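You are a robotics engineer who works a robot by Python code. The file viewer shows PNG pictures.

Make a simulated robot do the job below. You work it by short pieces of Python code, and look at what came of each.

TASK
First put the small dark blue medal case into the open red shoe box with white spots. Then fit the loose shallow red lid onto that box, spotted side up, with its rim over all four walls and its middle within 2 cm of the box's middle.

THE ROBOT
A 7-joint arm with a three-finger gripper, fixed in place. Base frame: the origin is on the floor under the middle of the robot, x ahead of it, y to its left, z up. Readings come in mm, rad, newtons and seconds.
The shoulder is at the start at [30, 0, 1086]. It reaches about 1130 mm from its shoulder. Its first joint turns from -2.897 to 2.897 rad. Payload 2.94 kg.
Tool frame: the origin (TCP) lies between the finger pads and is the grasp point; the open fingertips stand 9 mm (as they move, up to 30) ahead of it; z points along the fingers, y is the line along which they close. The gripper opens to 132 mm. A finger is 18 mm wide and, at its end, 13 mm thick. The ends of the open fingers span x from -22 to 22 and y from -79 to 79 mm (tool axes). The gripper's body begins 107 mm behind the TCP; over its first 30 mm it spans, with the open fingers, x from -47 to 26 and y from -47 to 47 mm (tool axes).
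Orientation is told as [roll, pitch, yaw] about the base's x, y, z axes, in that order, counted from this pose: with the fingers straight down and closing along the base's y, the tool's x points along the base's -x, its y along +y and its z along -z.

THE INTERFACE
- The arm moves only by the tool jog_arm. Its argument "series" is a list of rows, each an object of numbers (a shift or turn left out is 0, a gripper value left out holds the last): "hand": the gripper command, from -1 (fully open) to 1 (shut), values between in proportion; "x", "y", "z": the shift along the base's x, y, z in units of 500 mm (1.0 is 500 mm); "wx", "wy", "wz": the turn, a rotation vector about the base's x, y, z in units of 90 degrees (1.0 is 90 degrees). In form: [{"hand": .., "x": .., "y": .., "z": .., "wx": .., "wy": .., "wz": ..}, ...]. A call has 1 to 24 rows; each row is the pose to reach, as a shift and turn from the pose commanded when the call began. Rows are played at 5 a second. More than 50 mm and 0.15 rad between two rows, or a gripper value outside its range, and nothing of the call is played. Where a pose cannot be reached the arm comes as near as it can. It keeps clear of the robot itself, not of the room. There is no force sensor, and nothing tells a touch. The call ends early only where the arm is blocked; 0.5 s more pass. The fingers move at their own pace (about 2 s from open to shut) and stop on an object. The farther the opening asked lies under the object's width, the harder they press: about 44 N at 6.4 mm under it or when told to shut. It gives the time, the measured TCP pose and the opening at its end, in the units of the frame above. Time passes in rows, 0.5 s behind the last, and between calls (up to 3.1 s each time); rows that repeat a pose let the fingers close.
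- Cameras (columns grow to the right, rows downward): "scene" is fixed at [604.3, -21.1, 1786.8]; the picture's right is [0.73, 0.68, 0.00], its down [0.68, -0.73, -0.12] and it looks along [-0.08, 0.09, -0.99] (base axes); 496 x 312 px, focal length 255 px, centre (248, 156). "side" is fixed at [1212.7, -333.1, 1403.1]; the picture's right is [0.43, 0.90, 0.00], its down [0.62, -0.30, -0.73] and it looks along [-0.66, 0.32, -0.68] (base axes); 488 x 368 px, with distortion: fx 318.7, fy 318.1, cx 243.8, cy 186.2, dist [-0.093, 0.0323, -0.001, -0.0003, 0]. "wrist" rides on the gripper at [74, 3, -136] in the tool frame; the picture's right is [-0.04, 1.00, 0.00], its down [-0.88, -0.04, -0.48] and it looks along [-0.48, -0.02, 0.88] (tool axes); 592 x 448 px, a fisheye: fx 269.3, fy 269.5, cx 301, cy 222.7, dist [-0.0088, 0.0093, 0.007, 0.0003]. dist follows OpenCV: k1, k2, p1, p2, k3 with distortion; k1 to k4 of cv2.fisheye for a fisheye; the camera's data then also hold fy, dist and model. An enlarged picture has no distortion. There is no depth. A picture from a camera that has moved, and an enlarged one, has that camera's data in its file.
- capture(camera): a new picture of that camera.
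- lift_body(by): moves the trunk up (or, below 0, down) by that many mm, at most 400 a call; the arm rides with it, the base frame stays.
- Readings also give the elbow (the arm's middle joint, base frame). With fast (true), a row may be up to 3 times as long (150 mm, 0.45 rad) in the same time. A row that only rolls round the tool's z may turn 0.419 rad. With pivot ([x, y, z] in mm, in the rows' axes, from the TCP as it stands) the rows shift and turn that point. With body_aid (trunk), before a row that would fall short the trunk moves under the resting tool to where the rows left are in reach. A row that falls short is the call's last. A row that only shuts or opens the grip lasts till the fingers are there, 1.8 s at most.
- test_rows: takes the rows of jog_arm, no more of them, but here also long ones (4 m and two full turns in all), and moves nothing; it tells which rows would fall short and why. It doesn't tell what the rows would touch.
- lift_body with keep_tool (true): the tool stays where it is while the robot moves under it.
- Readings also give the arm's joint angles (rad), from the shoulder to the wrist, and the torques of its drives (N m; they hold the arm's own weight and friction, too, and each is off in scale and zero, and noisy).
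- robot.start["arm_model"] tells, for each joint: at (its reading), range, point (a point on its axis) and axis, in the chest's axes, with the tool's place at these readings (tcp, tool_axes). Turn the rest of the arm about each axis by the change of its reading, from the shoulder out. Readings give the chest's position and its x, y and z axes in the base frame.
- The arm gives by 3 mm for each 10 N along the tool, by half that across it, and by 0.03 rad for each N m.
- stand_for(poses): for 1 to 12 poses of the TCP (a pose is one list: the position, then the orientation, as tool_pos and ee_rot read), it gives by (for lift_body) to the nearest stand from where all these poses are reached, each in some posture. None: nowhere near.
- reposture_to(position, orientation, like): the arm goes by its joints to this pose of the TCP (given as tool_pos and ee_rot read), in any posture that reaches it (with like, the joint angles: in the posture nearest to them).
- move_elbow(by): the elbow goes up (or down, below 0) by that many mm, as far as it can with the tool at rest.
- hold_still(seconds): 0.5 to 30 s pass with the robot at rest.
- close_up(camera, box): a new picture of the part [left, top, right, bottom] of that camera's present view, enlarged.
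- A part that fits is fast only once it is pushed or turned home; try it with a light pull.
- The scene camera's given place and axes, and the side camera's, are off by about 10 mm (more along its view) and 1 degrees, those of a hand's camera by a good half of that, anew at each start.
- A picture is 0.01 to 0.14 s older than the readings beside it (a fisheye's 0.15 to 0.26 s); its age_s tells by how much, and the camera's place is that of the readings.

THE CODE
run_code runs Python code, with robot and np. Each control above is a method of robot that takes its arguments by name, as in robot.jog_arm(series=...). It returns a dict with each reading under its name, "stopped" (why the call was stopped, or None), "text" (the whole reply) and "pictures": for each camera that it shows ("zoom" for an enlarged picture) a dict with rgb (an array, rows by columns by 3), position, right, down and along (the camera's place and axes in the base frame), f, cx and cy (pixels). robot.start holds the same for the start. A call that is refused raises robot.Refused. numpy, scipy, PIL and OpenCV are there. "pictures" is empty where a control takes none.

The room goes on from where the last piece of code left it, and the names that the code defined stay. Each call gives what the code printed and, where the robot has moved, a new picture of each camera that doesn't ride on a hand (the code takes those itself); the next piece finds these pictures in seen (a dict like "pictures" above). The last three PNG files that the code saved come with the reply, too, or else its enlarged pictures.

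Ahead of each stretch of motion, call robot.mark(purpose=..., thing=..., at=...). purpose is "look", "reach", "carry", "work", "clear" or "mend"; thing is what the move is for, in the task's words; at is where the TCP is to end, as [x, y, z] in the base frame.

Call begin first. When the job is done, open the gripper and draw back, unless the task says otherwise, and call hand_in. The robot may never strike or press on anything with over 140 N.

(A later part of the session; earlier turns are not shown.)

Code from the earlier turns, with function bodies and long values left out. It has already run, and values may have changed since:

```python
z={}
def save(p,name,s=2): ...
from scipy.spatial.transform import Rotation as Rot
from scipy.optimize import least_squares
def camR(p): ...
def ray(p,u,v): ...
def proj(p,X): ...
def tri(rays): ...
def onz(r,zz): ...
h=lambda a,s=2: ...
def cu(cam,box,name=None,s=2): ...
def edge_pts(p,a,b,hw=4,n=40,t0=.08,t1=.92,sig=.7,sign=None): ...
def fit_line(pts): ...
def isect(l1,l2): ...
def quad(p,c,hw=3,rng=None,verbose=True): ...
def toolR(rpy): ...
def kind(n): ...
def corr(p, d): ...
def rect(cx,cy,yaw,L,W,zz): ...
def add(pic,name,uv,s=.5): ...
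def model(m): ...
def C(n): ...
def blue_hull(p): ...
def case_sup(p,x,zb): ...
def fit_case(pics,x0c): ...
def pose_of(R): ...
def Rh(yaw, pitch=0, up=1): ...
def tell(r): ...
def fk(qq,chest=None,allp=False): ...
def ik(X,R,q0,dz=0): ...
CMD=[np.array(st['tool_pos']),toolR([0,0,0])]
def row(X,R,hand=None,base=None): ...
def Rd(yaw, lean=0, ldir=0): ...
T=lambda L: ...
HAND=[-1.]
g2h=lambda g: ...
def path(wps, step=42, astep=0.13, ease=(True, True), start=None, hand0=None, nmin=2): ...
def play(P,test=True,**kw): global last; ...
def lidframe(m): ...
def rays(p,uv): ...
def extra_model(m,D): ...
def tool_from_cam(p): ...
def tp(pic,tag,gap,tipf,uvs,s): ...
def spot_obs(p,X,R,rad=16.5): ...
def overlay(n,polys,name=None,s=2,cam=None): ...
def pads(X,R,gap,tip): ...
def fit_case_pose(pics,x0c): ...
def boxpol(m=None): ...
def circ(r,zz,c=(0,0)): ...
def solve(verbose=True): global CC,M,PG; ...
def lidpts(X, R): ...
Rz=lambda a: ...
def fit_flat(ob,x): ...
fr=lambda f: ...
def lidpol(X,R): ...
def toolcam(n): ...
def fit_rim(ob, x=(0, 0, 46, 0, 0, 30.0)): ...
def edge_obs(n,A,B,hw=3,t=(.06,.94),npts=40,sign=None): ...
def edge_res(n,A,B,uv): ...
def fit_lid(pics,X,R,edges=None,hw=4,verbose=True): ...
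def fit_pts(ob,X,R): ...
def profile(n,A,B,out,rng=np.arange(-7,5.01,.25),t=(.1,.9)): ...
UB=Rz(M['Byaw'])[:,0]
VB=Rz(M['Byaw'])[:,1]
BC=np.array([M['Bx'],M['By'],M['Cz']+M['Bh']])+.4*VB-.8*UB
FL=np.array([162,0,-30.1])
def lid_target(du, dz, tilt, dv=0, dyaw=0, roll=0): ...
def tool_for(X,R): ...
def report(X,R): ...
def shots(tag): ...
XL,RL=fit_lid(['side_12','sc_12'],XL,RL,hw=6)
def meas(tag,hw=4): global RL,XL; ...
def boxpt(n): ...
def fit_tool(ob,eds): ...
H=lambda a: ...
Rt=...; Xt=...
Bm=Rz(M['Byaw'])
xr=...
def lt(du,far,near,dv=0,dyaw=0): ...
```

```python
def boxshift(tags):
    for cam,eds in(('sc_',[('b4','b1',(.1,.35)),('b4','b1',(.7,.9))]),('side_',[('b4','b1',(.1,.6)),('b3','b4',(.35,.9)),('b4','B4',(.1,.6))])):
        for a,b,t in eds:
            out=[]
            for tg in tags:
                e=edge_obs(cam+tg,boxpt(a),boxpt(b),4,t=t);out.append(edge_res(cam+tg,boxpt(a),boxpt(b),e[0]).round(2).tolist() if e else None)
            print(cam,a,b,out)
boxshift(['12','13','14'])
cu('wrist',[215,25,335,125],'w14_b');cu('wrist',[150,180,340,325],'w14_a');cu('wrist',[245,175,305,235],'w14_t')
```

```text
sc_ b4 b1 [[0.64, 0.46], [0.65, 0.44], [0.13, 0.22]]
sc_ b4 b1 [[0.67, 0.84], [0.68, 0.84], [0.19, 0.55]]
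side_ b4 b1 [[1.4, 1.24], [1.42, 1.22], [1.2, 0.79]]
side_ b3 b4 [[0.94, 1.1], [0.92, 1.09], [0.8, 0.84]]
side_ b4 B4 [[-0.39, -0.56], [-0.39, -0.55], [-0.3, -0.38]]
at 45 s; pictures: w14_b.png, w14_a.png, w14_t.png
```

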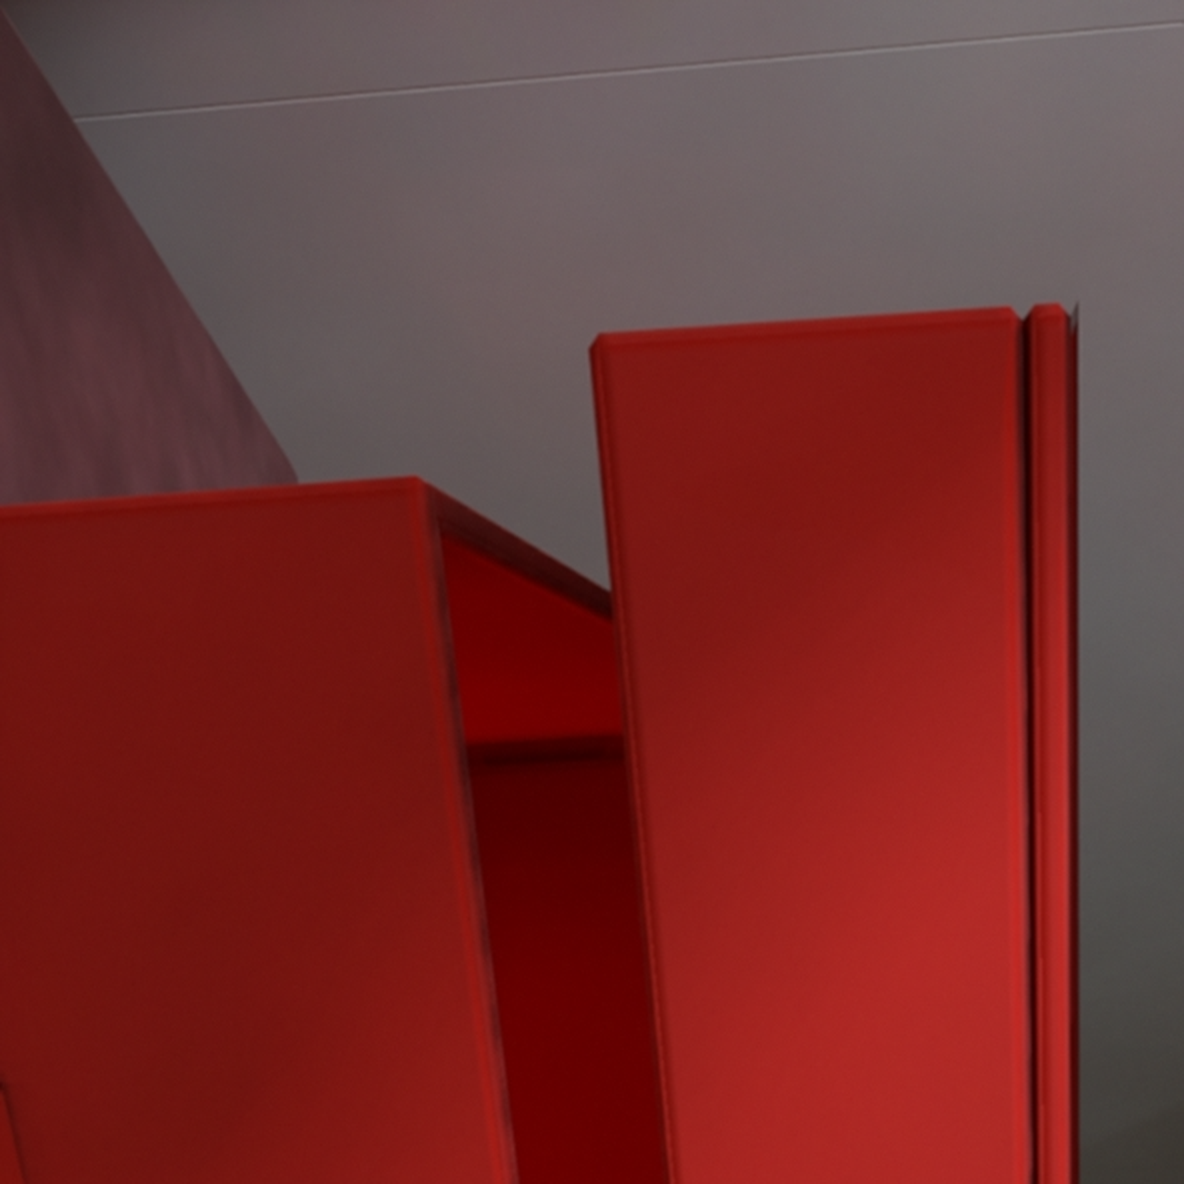

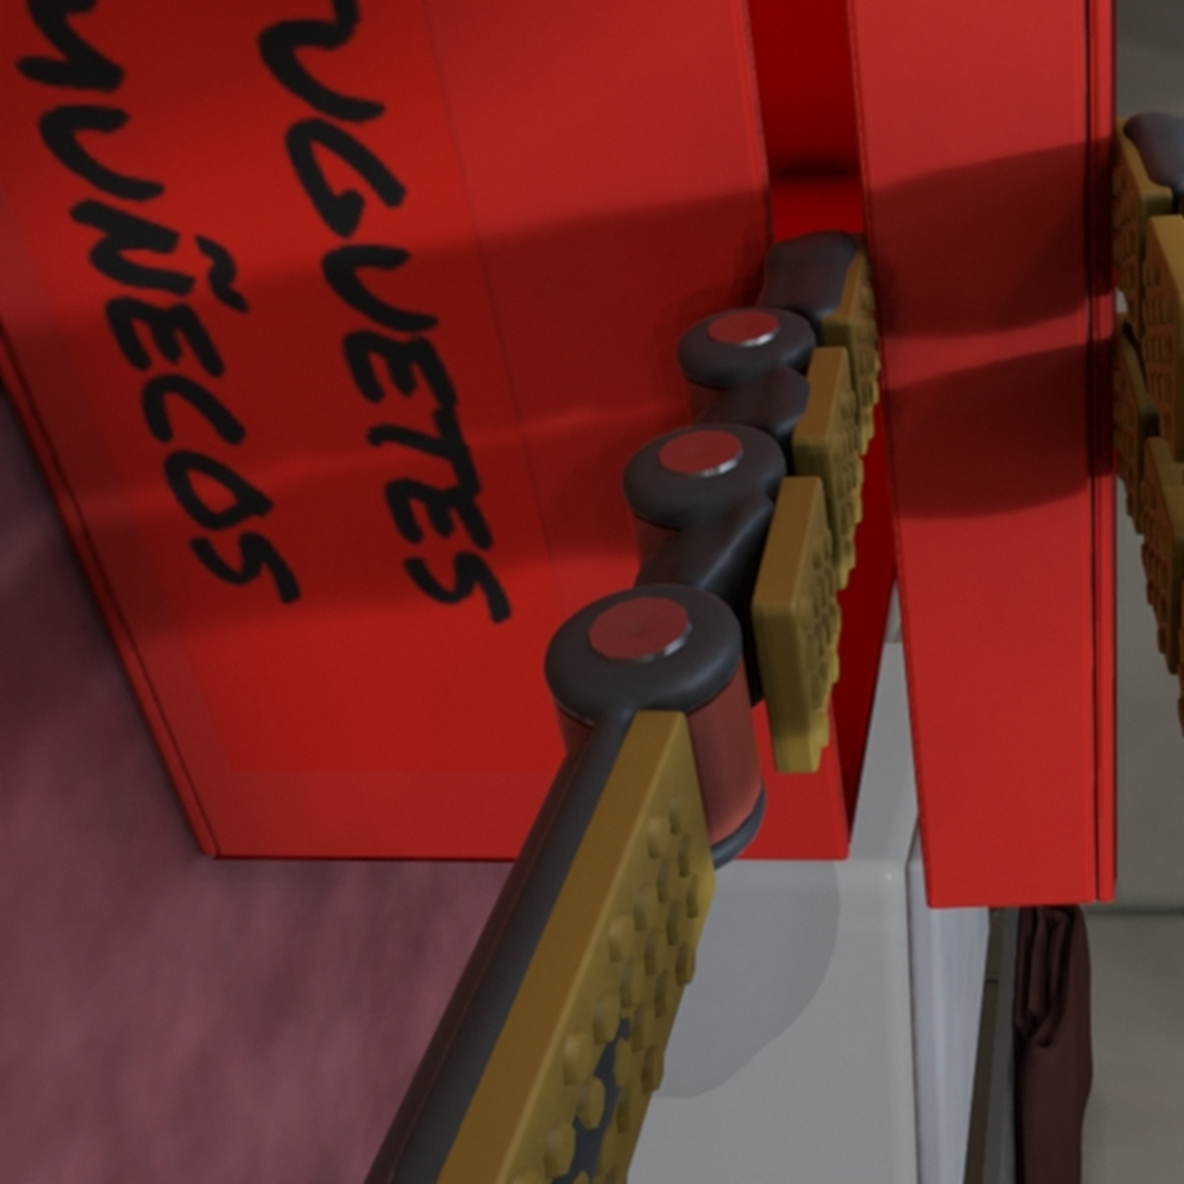

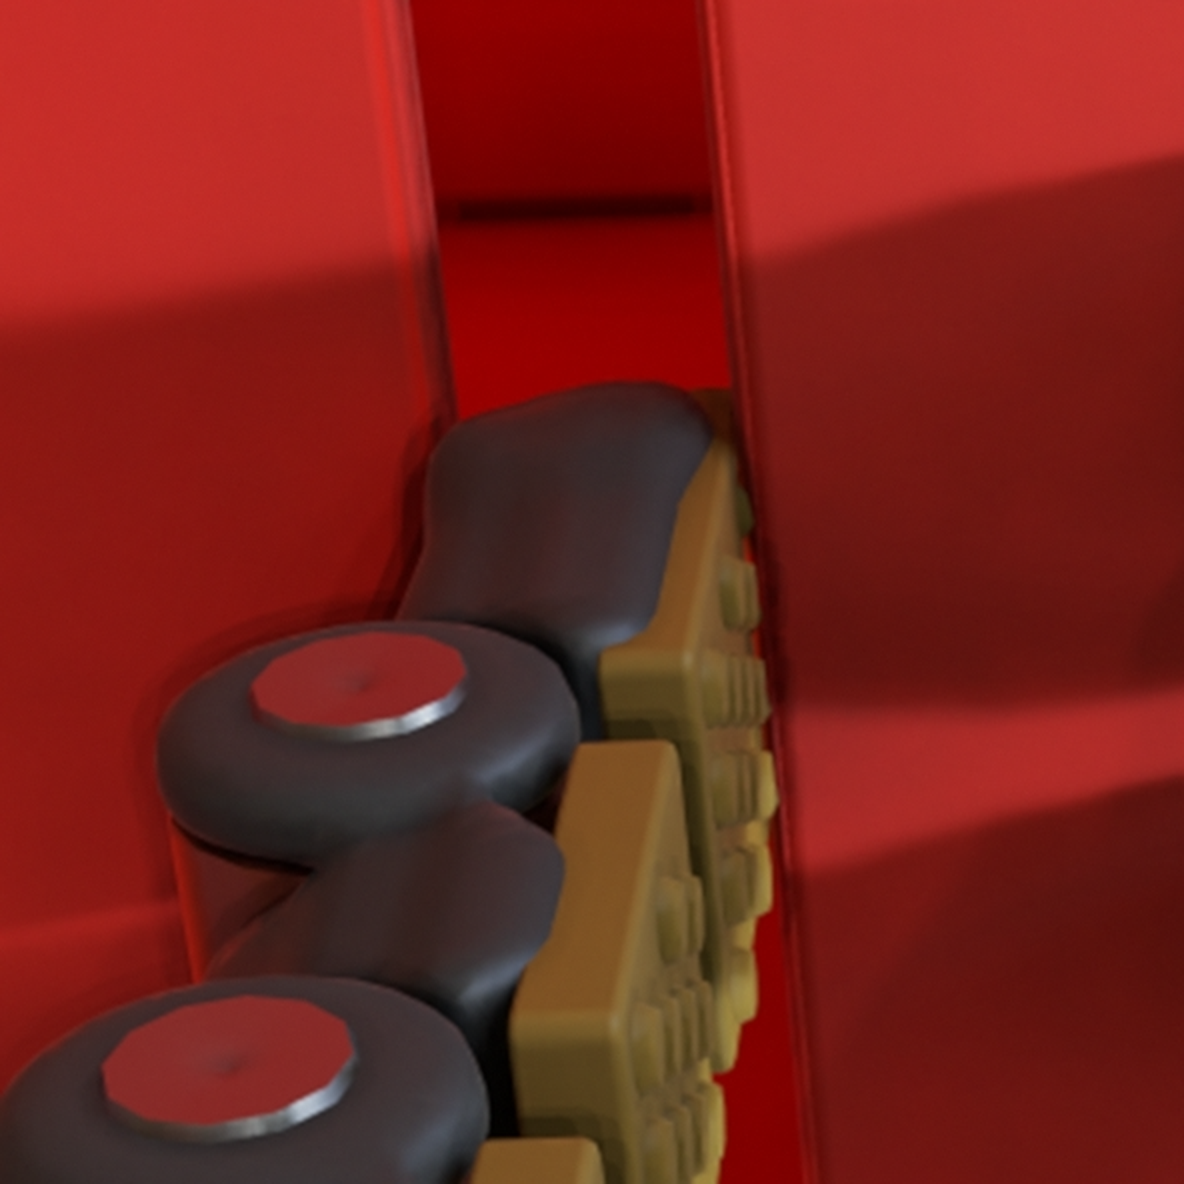

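```python
INH=(CMD[1].T@(XL-CMD[0]),CMD[1].T@RL)
r=play([lt(-1.3,-7,11,.9),lt(-1.4,-8,6,.6),lt(-1.4,-9.5,0,.5),lt(-1.4,-12,-6,.5),lt(-1.4,-15,-11,.5)])
meas('15')
near=(XL+RL@[-162,0,-30.1]-BC)[2];far=(XL+RL@FL-BC)[2];print(near,far)
boxshift(['13','14','15'])
```

```text
5 rows; t 46.0 pos [552.8, 207.4, 694.6] err [-0.1  1.4  2.2] [-0.05  0.07  0.  ] gap 29.7 
 q [0.079, 1.159, 0.831, 0.71, 1.197, 1.726, -1.168] tau [0.29, -35.52, -18.96, -7.69, 0.61, 2.09, 0.11] chest [6.2, 0.6, 1095.4]
lid [493.  381.3 707.5] yaw,pitch(nose down),roll [108.75   0.64  -0.13] rms 0.17 8 12
[('side', 'LA', 'LB', [-0.3, -0.2]), ('side', 'LB', 'LC', [-0.2, 0.4]), ('side', 'LC', 'LD', [0.3, 0.0]), ('side', 'LD', 'LA', [-0.2, -0.2]), ('sc_1', 'LA', 'LB', [-0.1, -0.2]), ('sc_1', 'LB', 'LC', [-0.2, -0.3]), ('sc_1', 'LC', 'LD', [-0.2, -0.1]), ('sc_1', 'LD', 'LA', [-0.1, -0.3])]
far L play along -2.3 across 2.3  height -14.1
far R play along -2.0 across 1.7  height -13.6
near L play along 6.3 across 1.8  height -10.4
near R play along 6.0 across 2.2  height -9.9
-10.183115302961028 -13.830386263271066
sc_ b4 b1 [[0.65, 0.44], [0.13, 0.22], [0.04, -0.13]]
sc_ b4 b1 [[0.68, 0.84], [0.19, 0.55], [-0.41, 0.0]]
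side_ b4 b1 [[1.42, 1.22], [1.2, 0.79], [0.77, 0.25]]
side_ b3 b4 [[0.92, 1.09], [0.8, 0.84], [0.51, 0.25]]
side_ b4 B4 [[-0.39, -0.55], [-0.3, -0.38], [0.09, 0.02]]
at 46 s; pictures: scene, side, w15.png, sc_15.png, side_15.png
```

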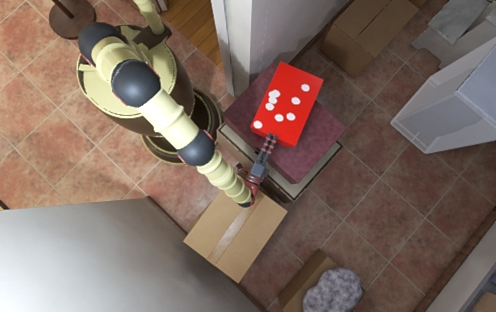

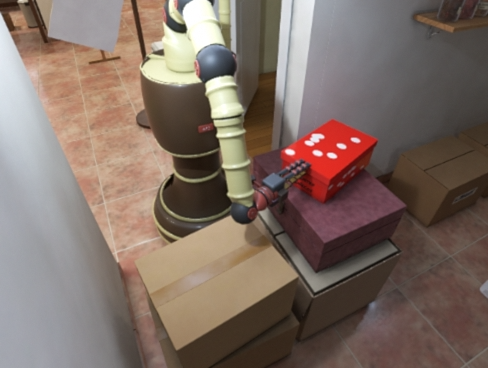

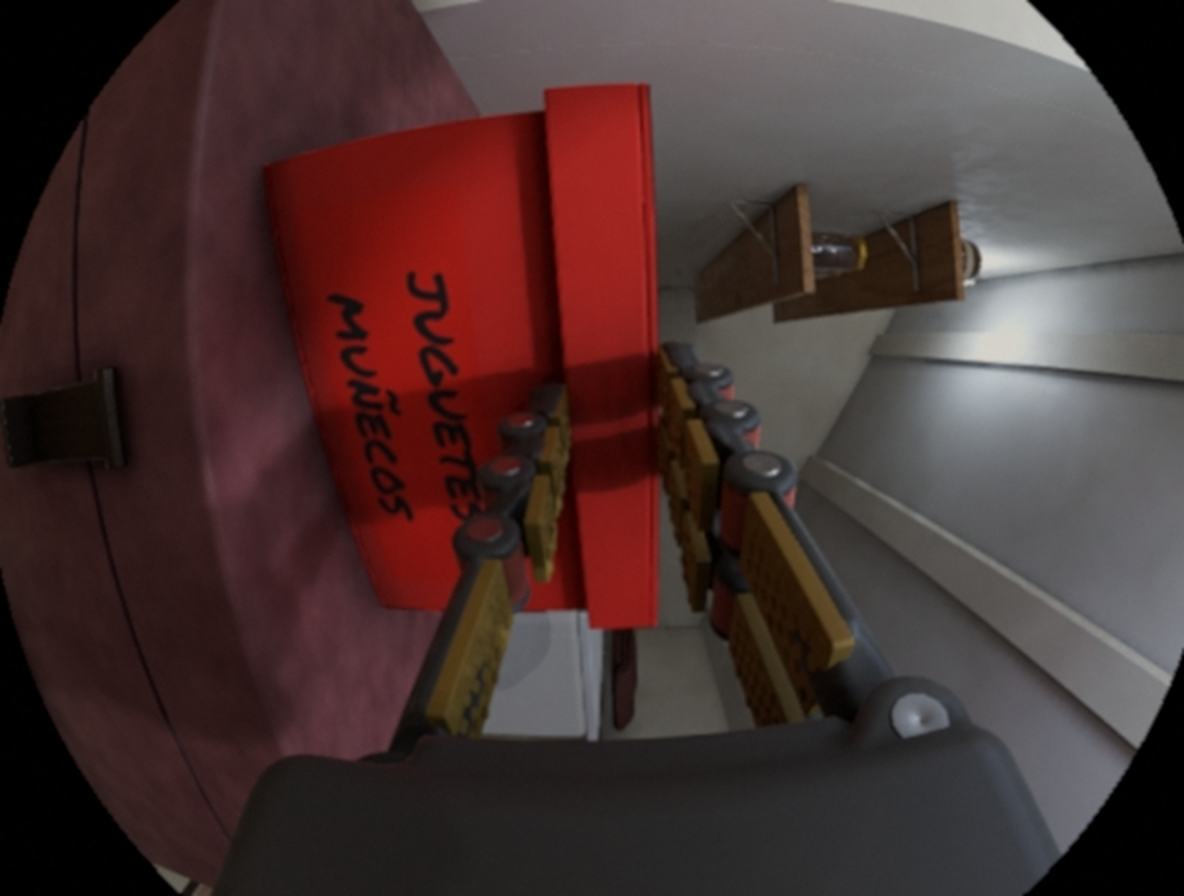

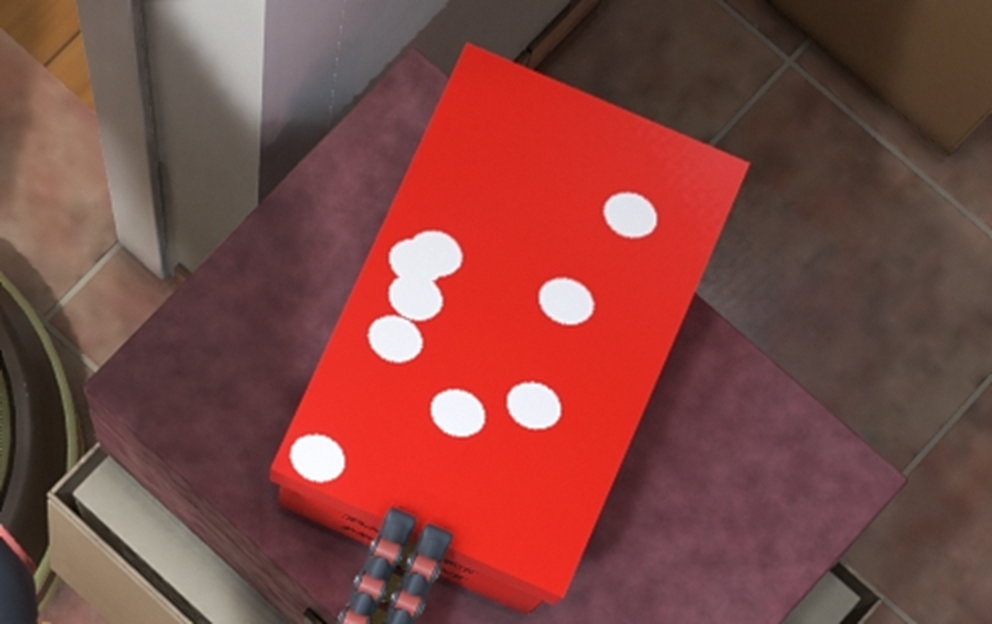

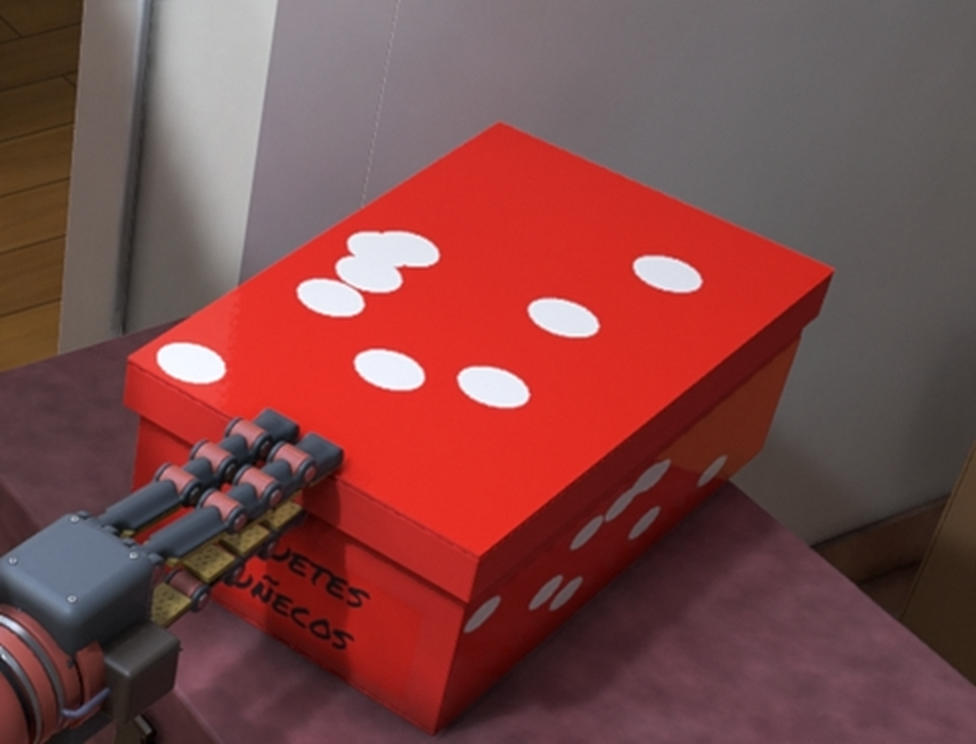

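```python
INH=(CMD[1].T@(XL-CMD[0]),CMD[1].T@RL)
r=play([lt(-2.1,-17.5,-15.5,.2),lt(-2.1,-22,-21.5,.2),lt(-2.1,-25,-25.2,.2),lt(-2.1,-26,-26.7,.2)])
cu('scene',[240,55,330,150],'sc_16',1);cu('side',[270,103,390,205],'side_16',1)
XL,RL=fit_lid(['side_16','sc_16'],CMD[0]+CMD[1]@INH[0],CMD[1]@INH[1]);report(XL,RL)
if abs((XL-BC)[2]-3.3)<3:
    robot.mark(purpose='clear',thing='loose shallow red lid',at=[585,110,730])
    r=play([(CMD[0],CMD[1],g2h(56))],test=False)
    shots('17')
    XL,RL=fit_lid(['side_17','sc_17'],XL,RL);report(XL,RL)
```

```text
4 rows; t 47.0 pos [551.8, 205.3, 678.3] err [-0.8 -0.5  2.7] [-0.16 -0.05  0.21] gap 29.7 
 q [0.08, 1.213, 0.81, 0.679, 1.199, 1.737, -1.168] tau [0.41, -34.22, -16.82, -6.53, -0.24, -0.26, 0.34] chest [5.8, 0.5, 1095.6]
lid [492.  380.9 693. ] yaw,pitch(nose down),roll [ 1.0878e+02 -1.0000e-02  1.0000e-02] rms 0.19 8 12
[('side', 'LA', 'LB', [-0.2, -0.2]), ('side', 'LB', 'LC', [-0.3, 0.4]), ('side', 'LC', 'LD', [0.4, 0.0]), ('side', 'LD', 'LA', [-0.2, -0.3]), ('sc_1', 'LA', 'LB', [-0.1, -0.2]), ('sc_1', 'LB', 'LC', [-0.2, -0.4]), ('sc_1', 'LC', 'LD', [-0.3, -0.2]), ('sc_1', 'LD', 'LA', [-0.1, -0.4])]
far L play along -2.1 across 3.6  height -26.4
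far R play along -1.7 across 0.4  height -26.4
near L play along 6.1 across 3.0  height -26.4
near R play along 5.7 across 1.0  height -26.5
1 rows; t 48.1 pos [552.3, 207.0, 677.8] err [-0.3  1.2  2.2] [-0.03  0.29  0.15] gap 55.8 
 q [0.079, 1.218, 0.808, 0.677, 1.201, 1.738, -1.164] tau [-0.19, -34.85, -17.98, -7.37, 0.79, 2.45, 0.11] chest [6.2, 0.5, 1095.5]
lid [491.8 381.4 694.1] yaw,pitch(nose down),roll [ 1.0878e+02  2.0000e-02 -0.0000e+00] rms 0.17 8 12
[('side', 'LA', 'LB', [-0.3, -0.1]), ('side', 'LB', 'LC', [-0.2, 0.4]), ('side', 'LC', 'LD', [0.3, -0.0]), ('side', 'LD', 'LA', [-0.2, -0.3]), ('sc_1', 'LA', 'LB', [-0.1, -0.3]), ('sc_1', 'LB', 'LC', [-0.2, -0.3]), ('sc_1', 'LC', 'LD', [-0.2, -0.1]), ('sc_1', 'LD', 'LA', [-0.1, -0.3])]
far L play along -1.5 across 3.5  height -25.4
far R play along -1.1 across 0.5  height -25.4
near L play along 5.5 across 2.9  height -25.3
near R play along 5.1 across 1.1  height -25.3
at 48 s; pictures: scene, side, w17.png, sc_17.png, side_17.png
```

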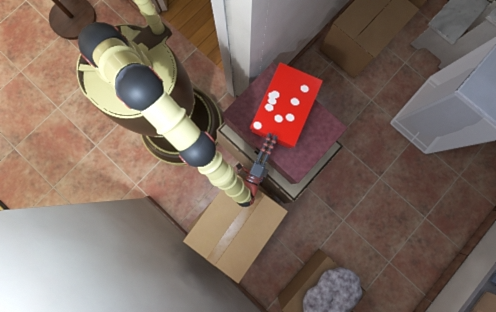

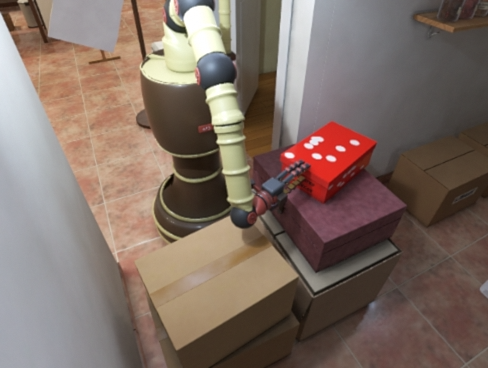

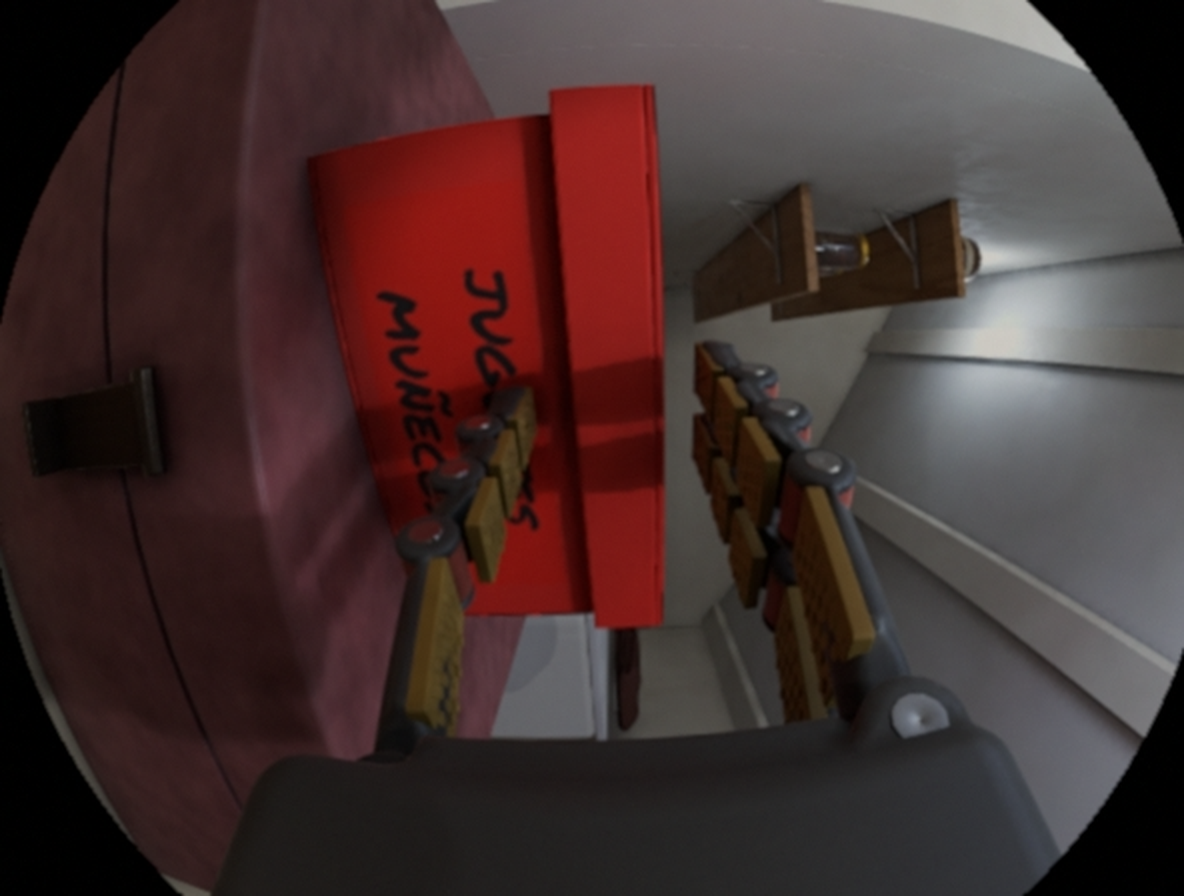

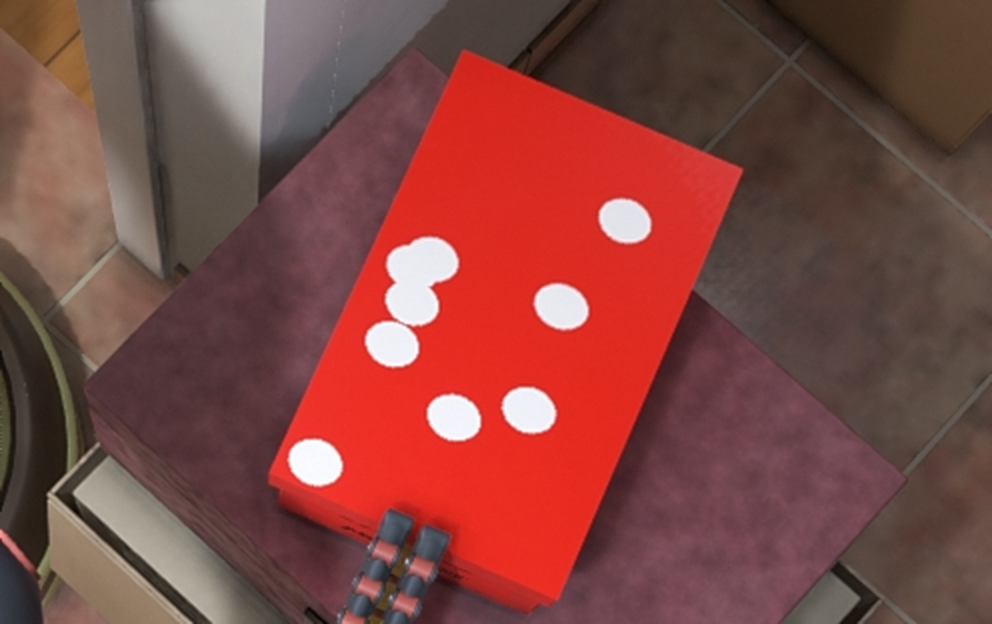

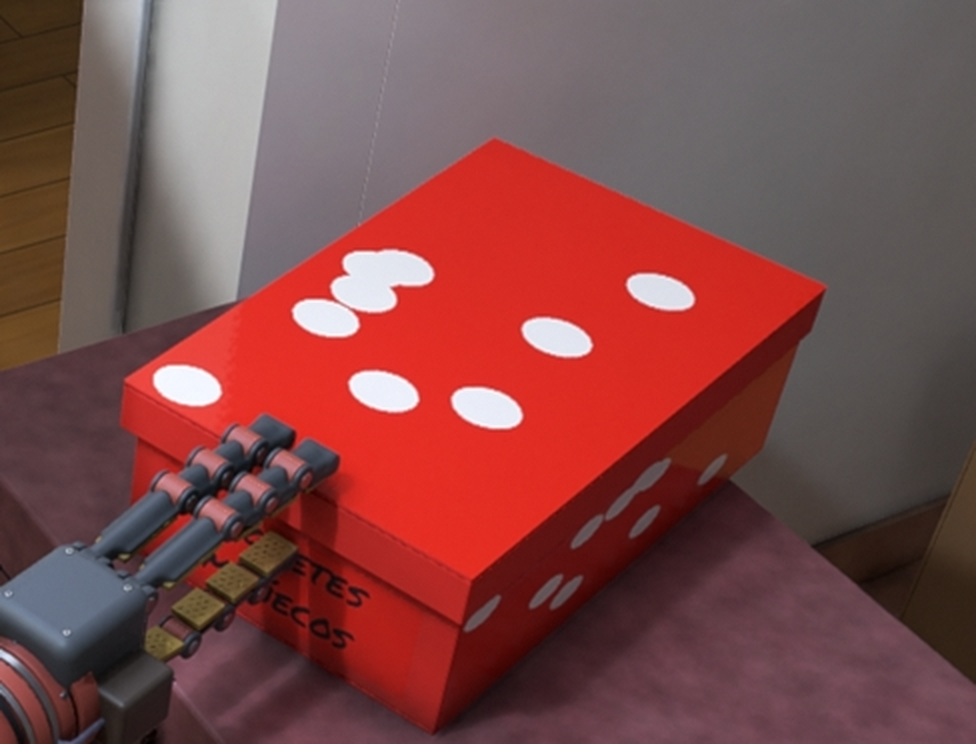

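```python
X0_,R0_=CMD[0].copy(),CMD[1].copy()
end=X0_-UB*120+[0,0,90]
robot.mark(purpose='clear',thing='loose shallow red lid',at=[float(v) for v in end.round()])
r=play(path([(X0_-UB*35+[0,0,3],R0_,g2h(70)),(end,R0_,-1.)],step=36))
shots('18')
XL,RL=fit_lid(['side_18','sc_18'],XL,RL);report(XL,RL);print('offset',(XL-BC).round(1))
boxshift(['13','18'])
D=model(M)
cu('side',[120,200,320,368],'side_end',1)
print([ (k,proj(C('side_end'),D[k])[0].round(1)) for k in['K1','K3','K4']])
e=[edge_res('side_end',D[a],D[b],edge_obs('side_end',D[a],D[b],4)[0]).round(1) for a,b in[('K1','K4'),('K1','K2')]];print('carton edges',e)
```

```text
8 rows; t 50.9 pos [589.7, 92.4, 768.3] err [-1.3  0.3  2.7] [0.11 0.22 0.26] gap 129.7 
 q [0.244, 1.1, 0.75, 0.717, 1.075, 1.868, -1.072] tau [0.67, -36.77, -21.42, -8.89, 0.84, 2.31, 0.14] chest [5.6, 0.3, 1096.4]
lid [491.8 381.4 694.1] yaw,pitch(nose down),roll [ 1.0878e+02 -0.0000e+00  1.0000e-02] rms 0.17 8 12
[('side', 'LA', 'LB', [-0.3, -0.3]), ('side', 'LB', 'LC', [-0.2, 0.4]), ('side', 'LC', 'LD', [0.3, 0.0]), ('side', 'LD', 'LA', [-0.2, -0.2]), ('sc_1', 'LA', 'LB', [-0.2, -0.2]), ('sc_1', 'LB', 'LC', [-0.2, -0.3]), ('sc_1', 'LC', 'LD', [-0.2, -0.1]), ('sc_1', 'LD', 'LA', [-0.1, -0.3])]
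far L play along -1.5 across 3.5  height -25.4
far R play along -1.1 across 0.5  height -25.4
near L play along 5.5 across 2.9  height -25.4
near R play along 5.1 across 1.1  height -25.4
offset [-0.1 -3.5  4.7]
sc_ b4 b1 [[0.65, 0.44], [0.22, 0.36]]
sc_ b4 b1 [[0.68, 0.84], [-0.39, -0.37]]
side_ b4 b1 [[1.42, 1.22], [0.81, 0.54]]
side_ b3 b4 [[0.92, 1.09], [0.81, 0.53]]
side_ b4 B4 [[-0.39, -0.55], [-0.05, -0.1]]
[('K1', array([ 60.7, 130.8])), ('K3', array([414.5, 162.2])), ('K4', array([150.5, 327.9]))]
carton edges [array([0.6, 1.3]), array([-0.2, -0.3])]
at 51 s; pictures: scene, side, sc_18.png, side_18.png, side_end.png
```

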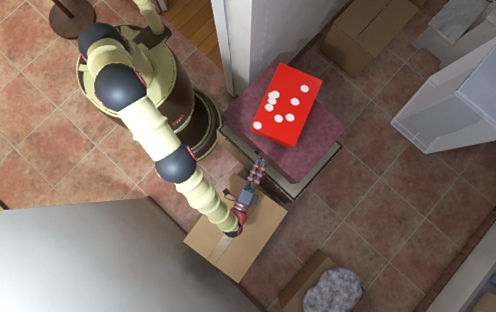

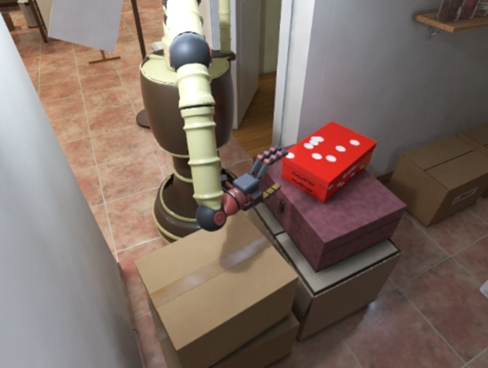

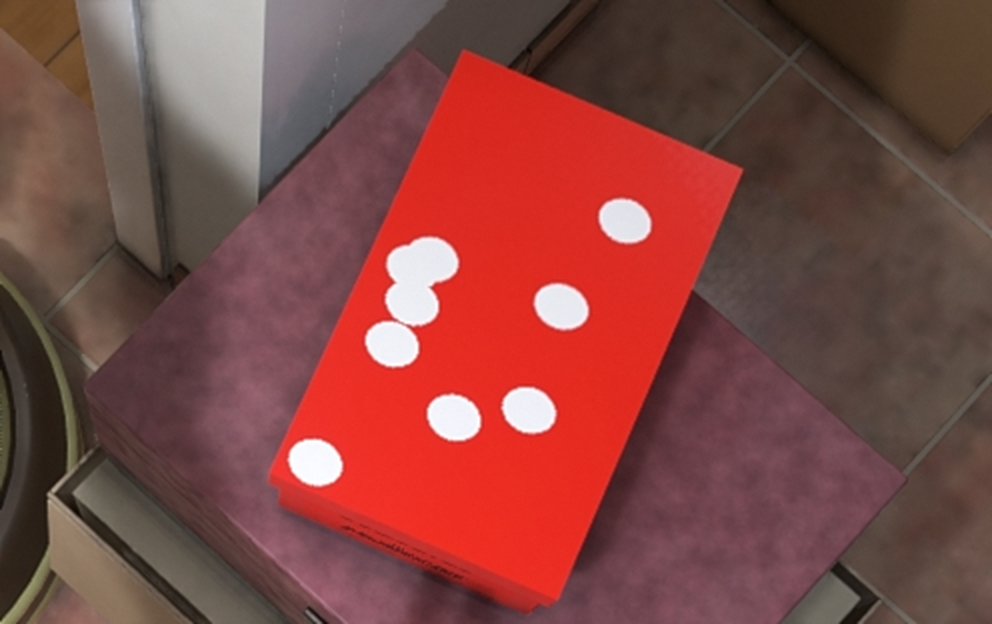

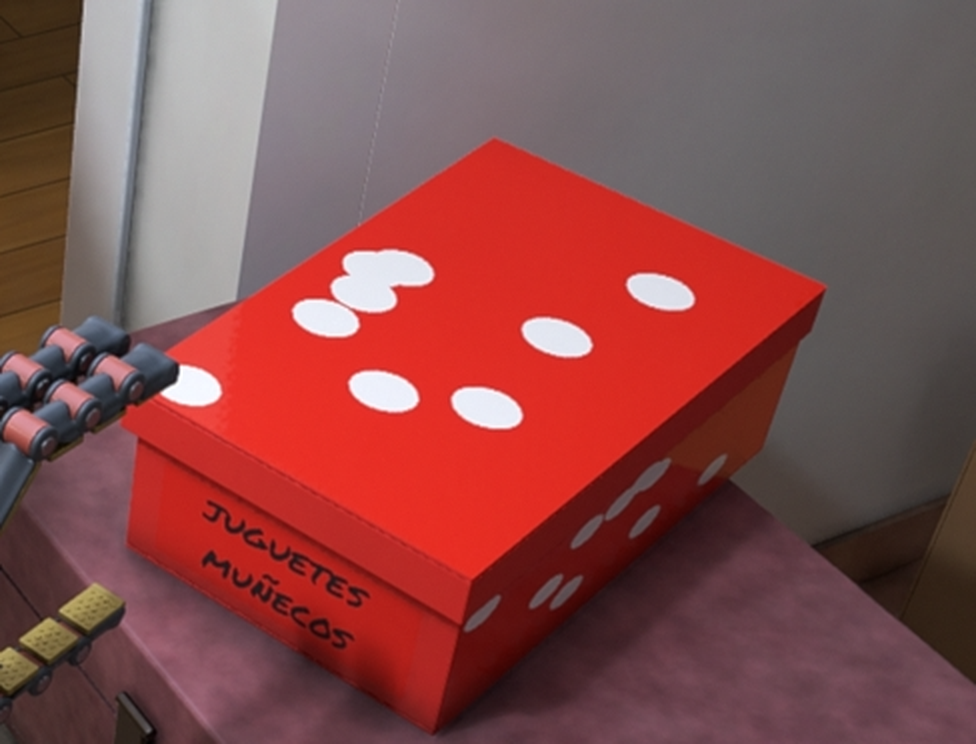

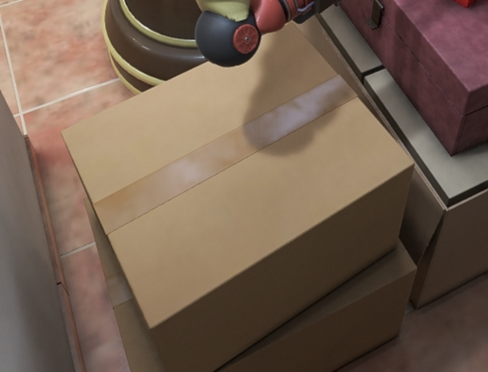

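Request:
hand_in()

```text
Handed in.
```

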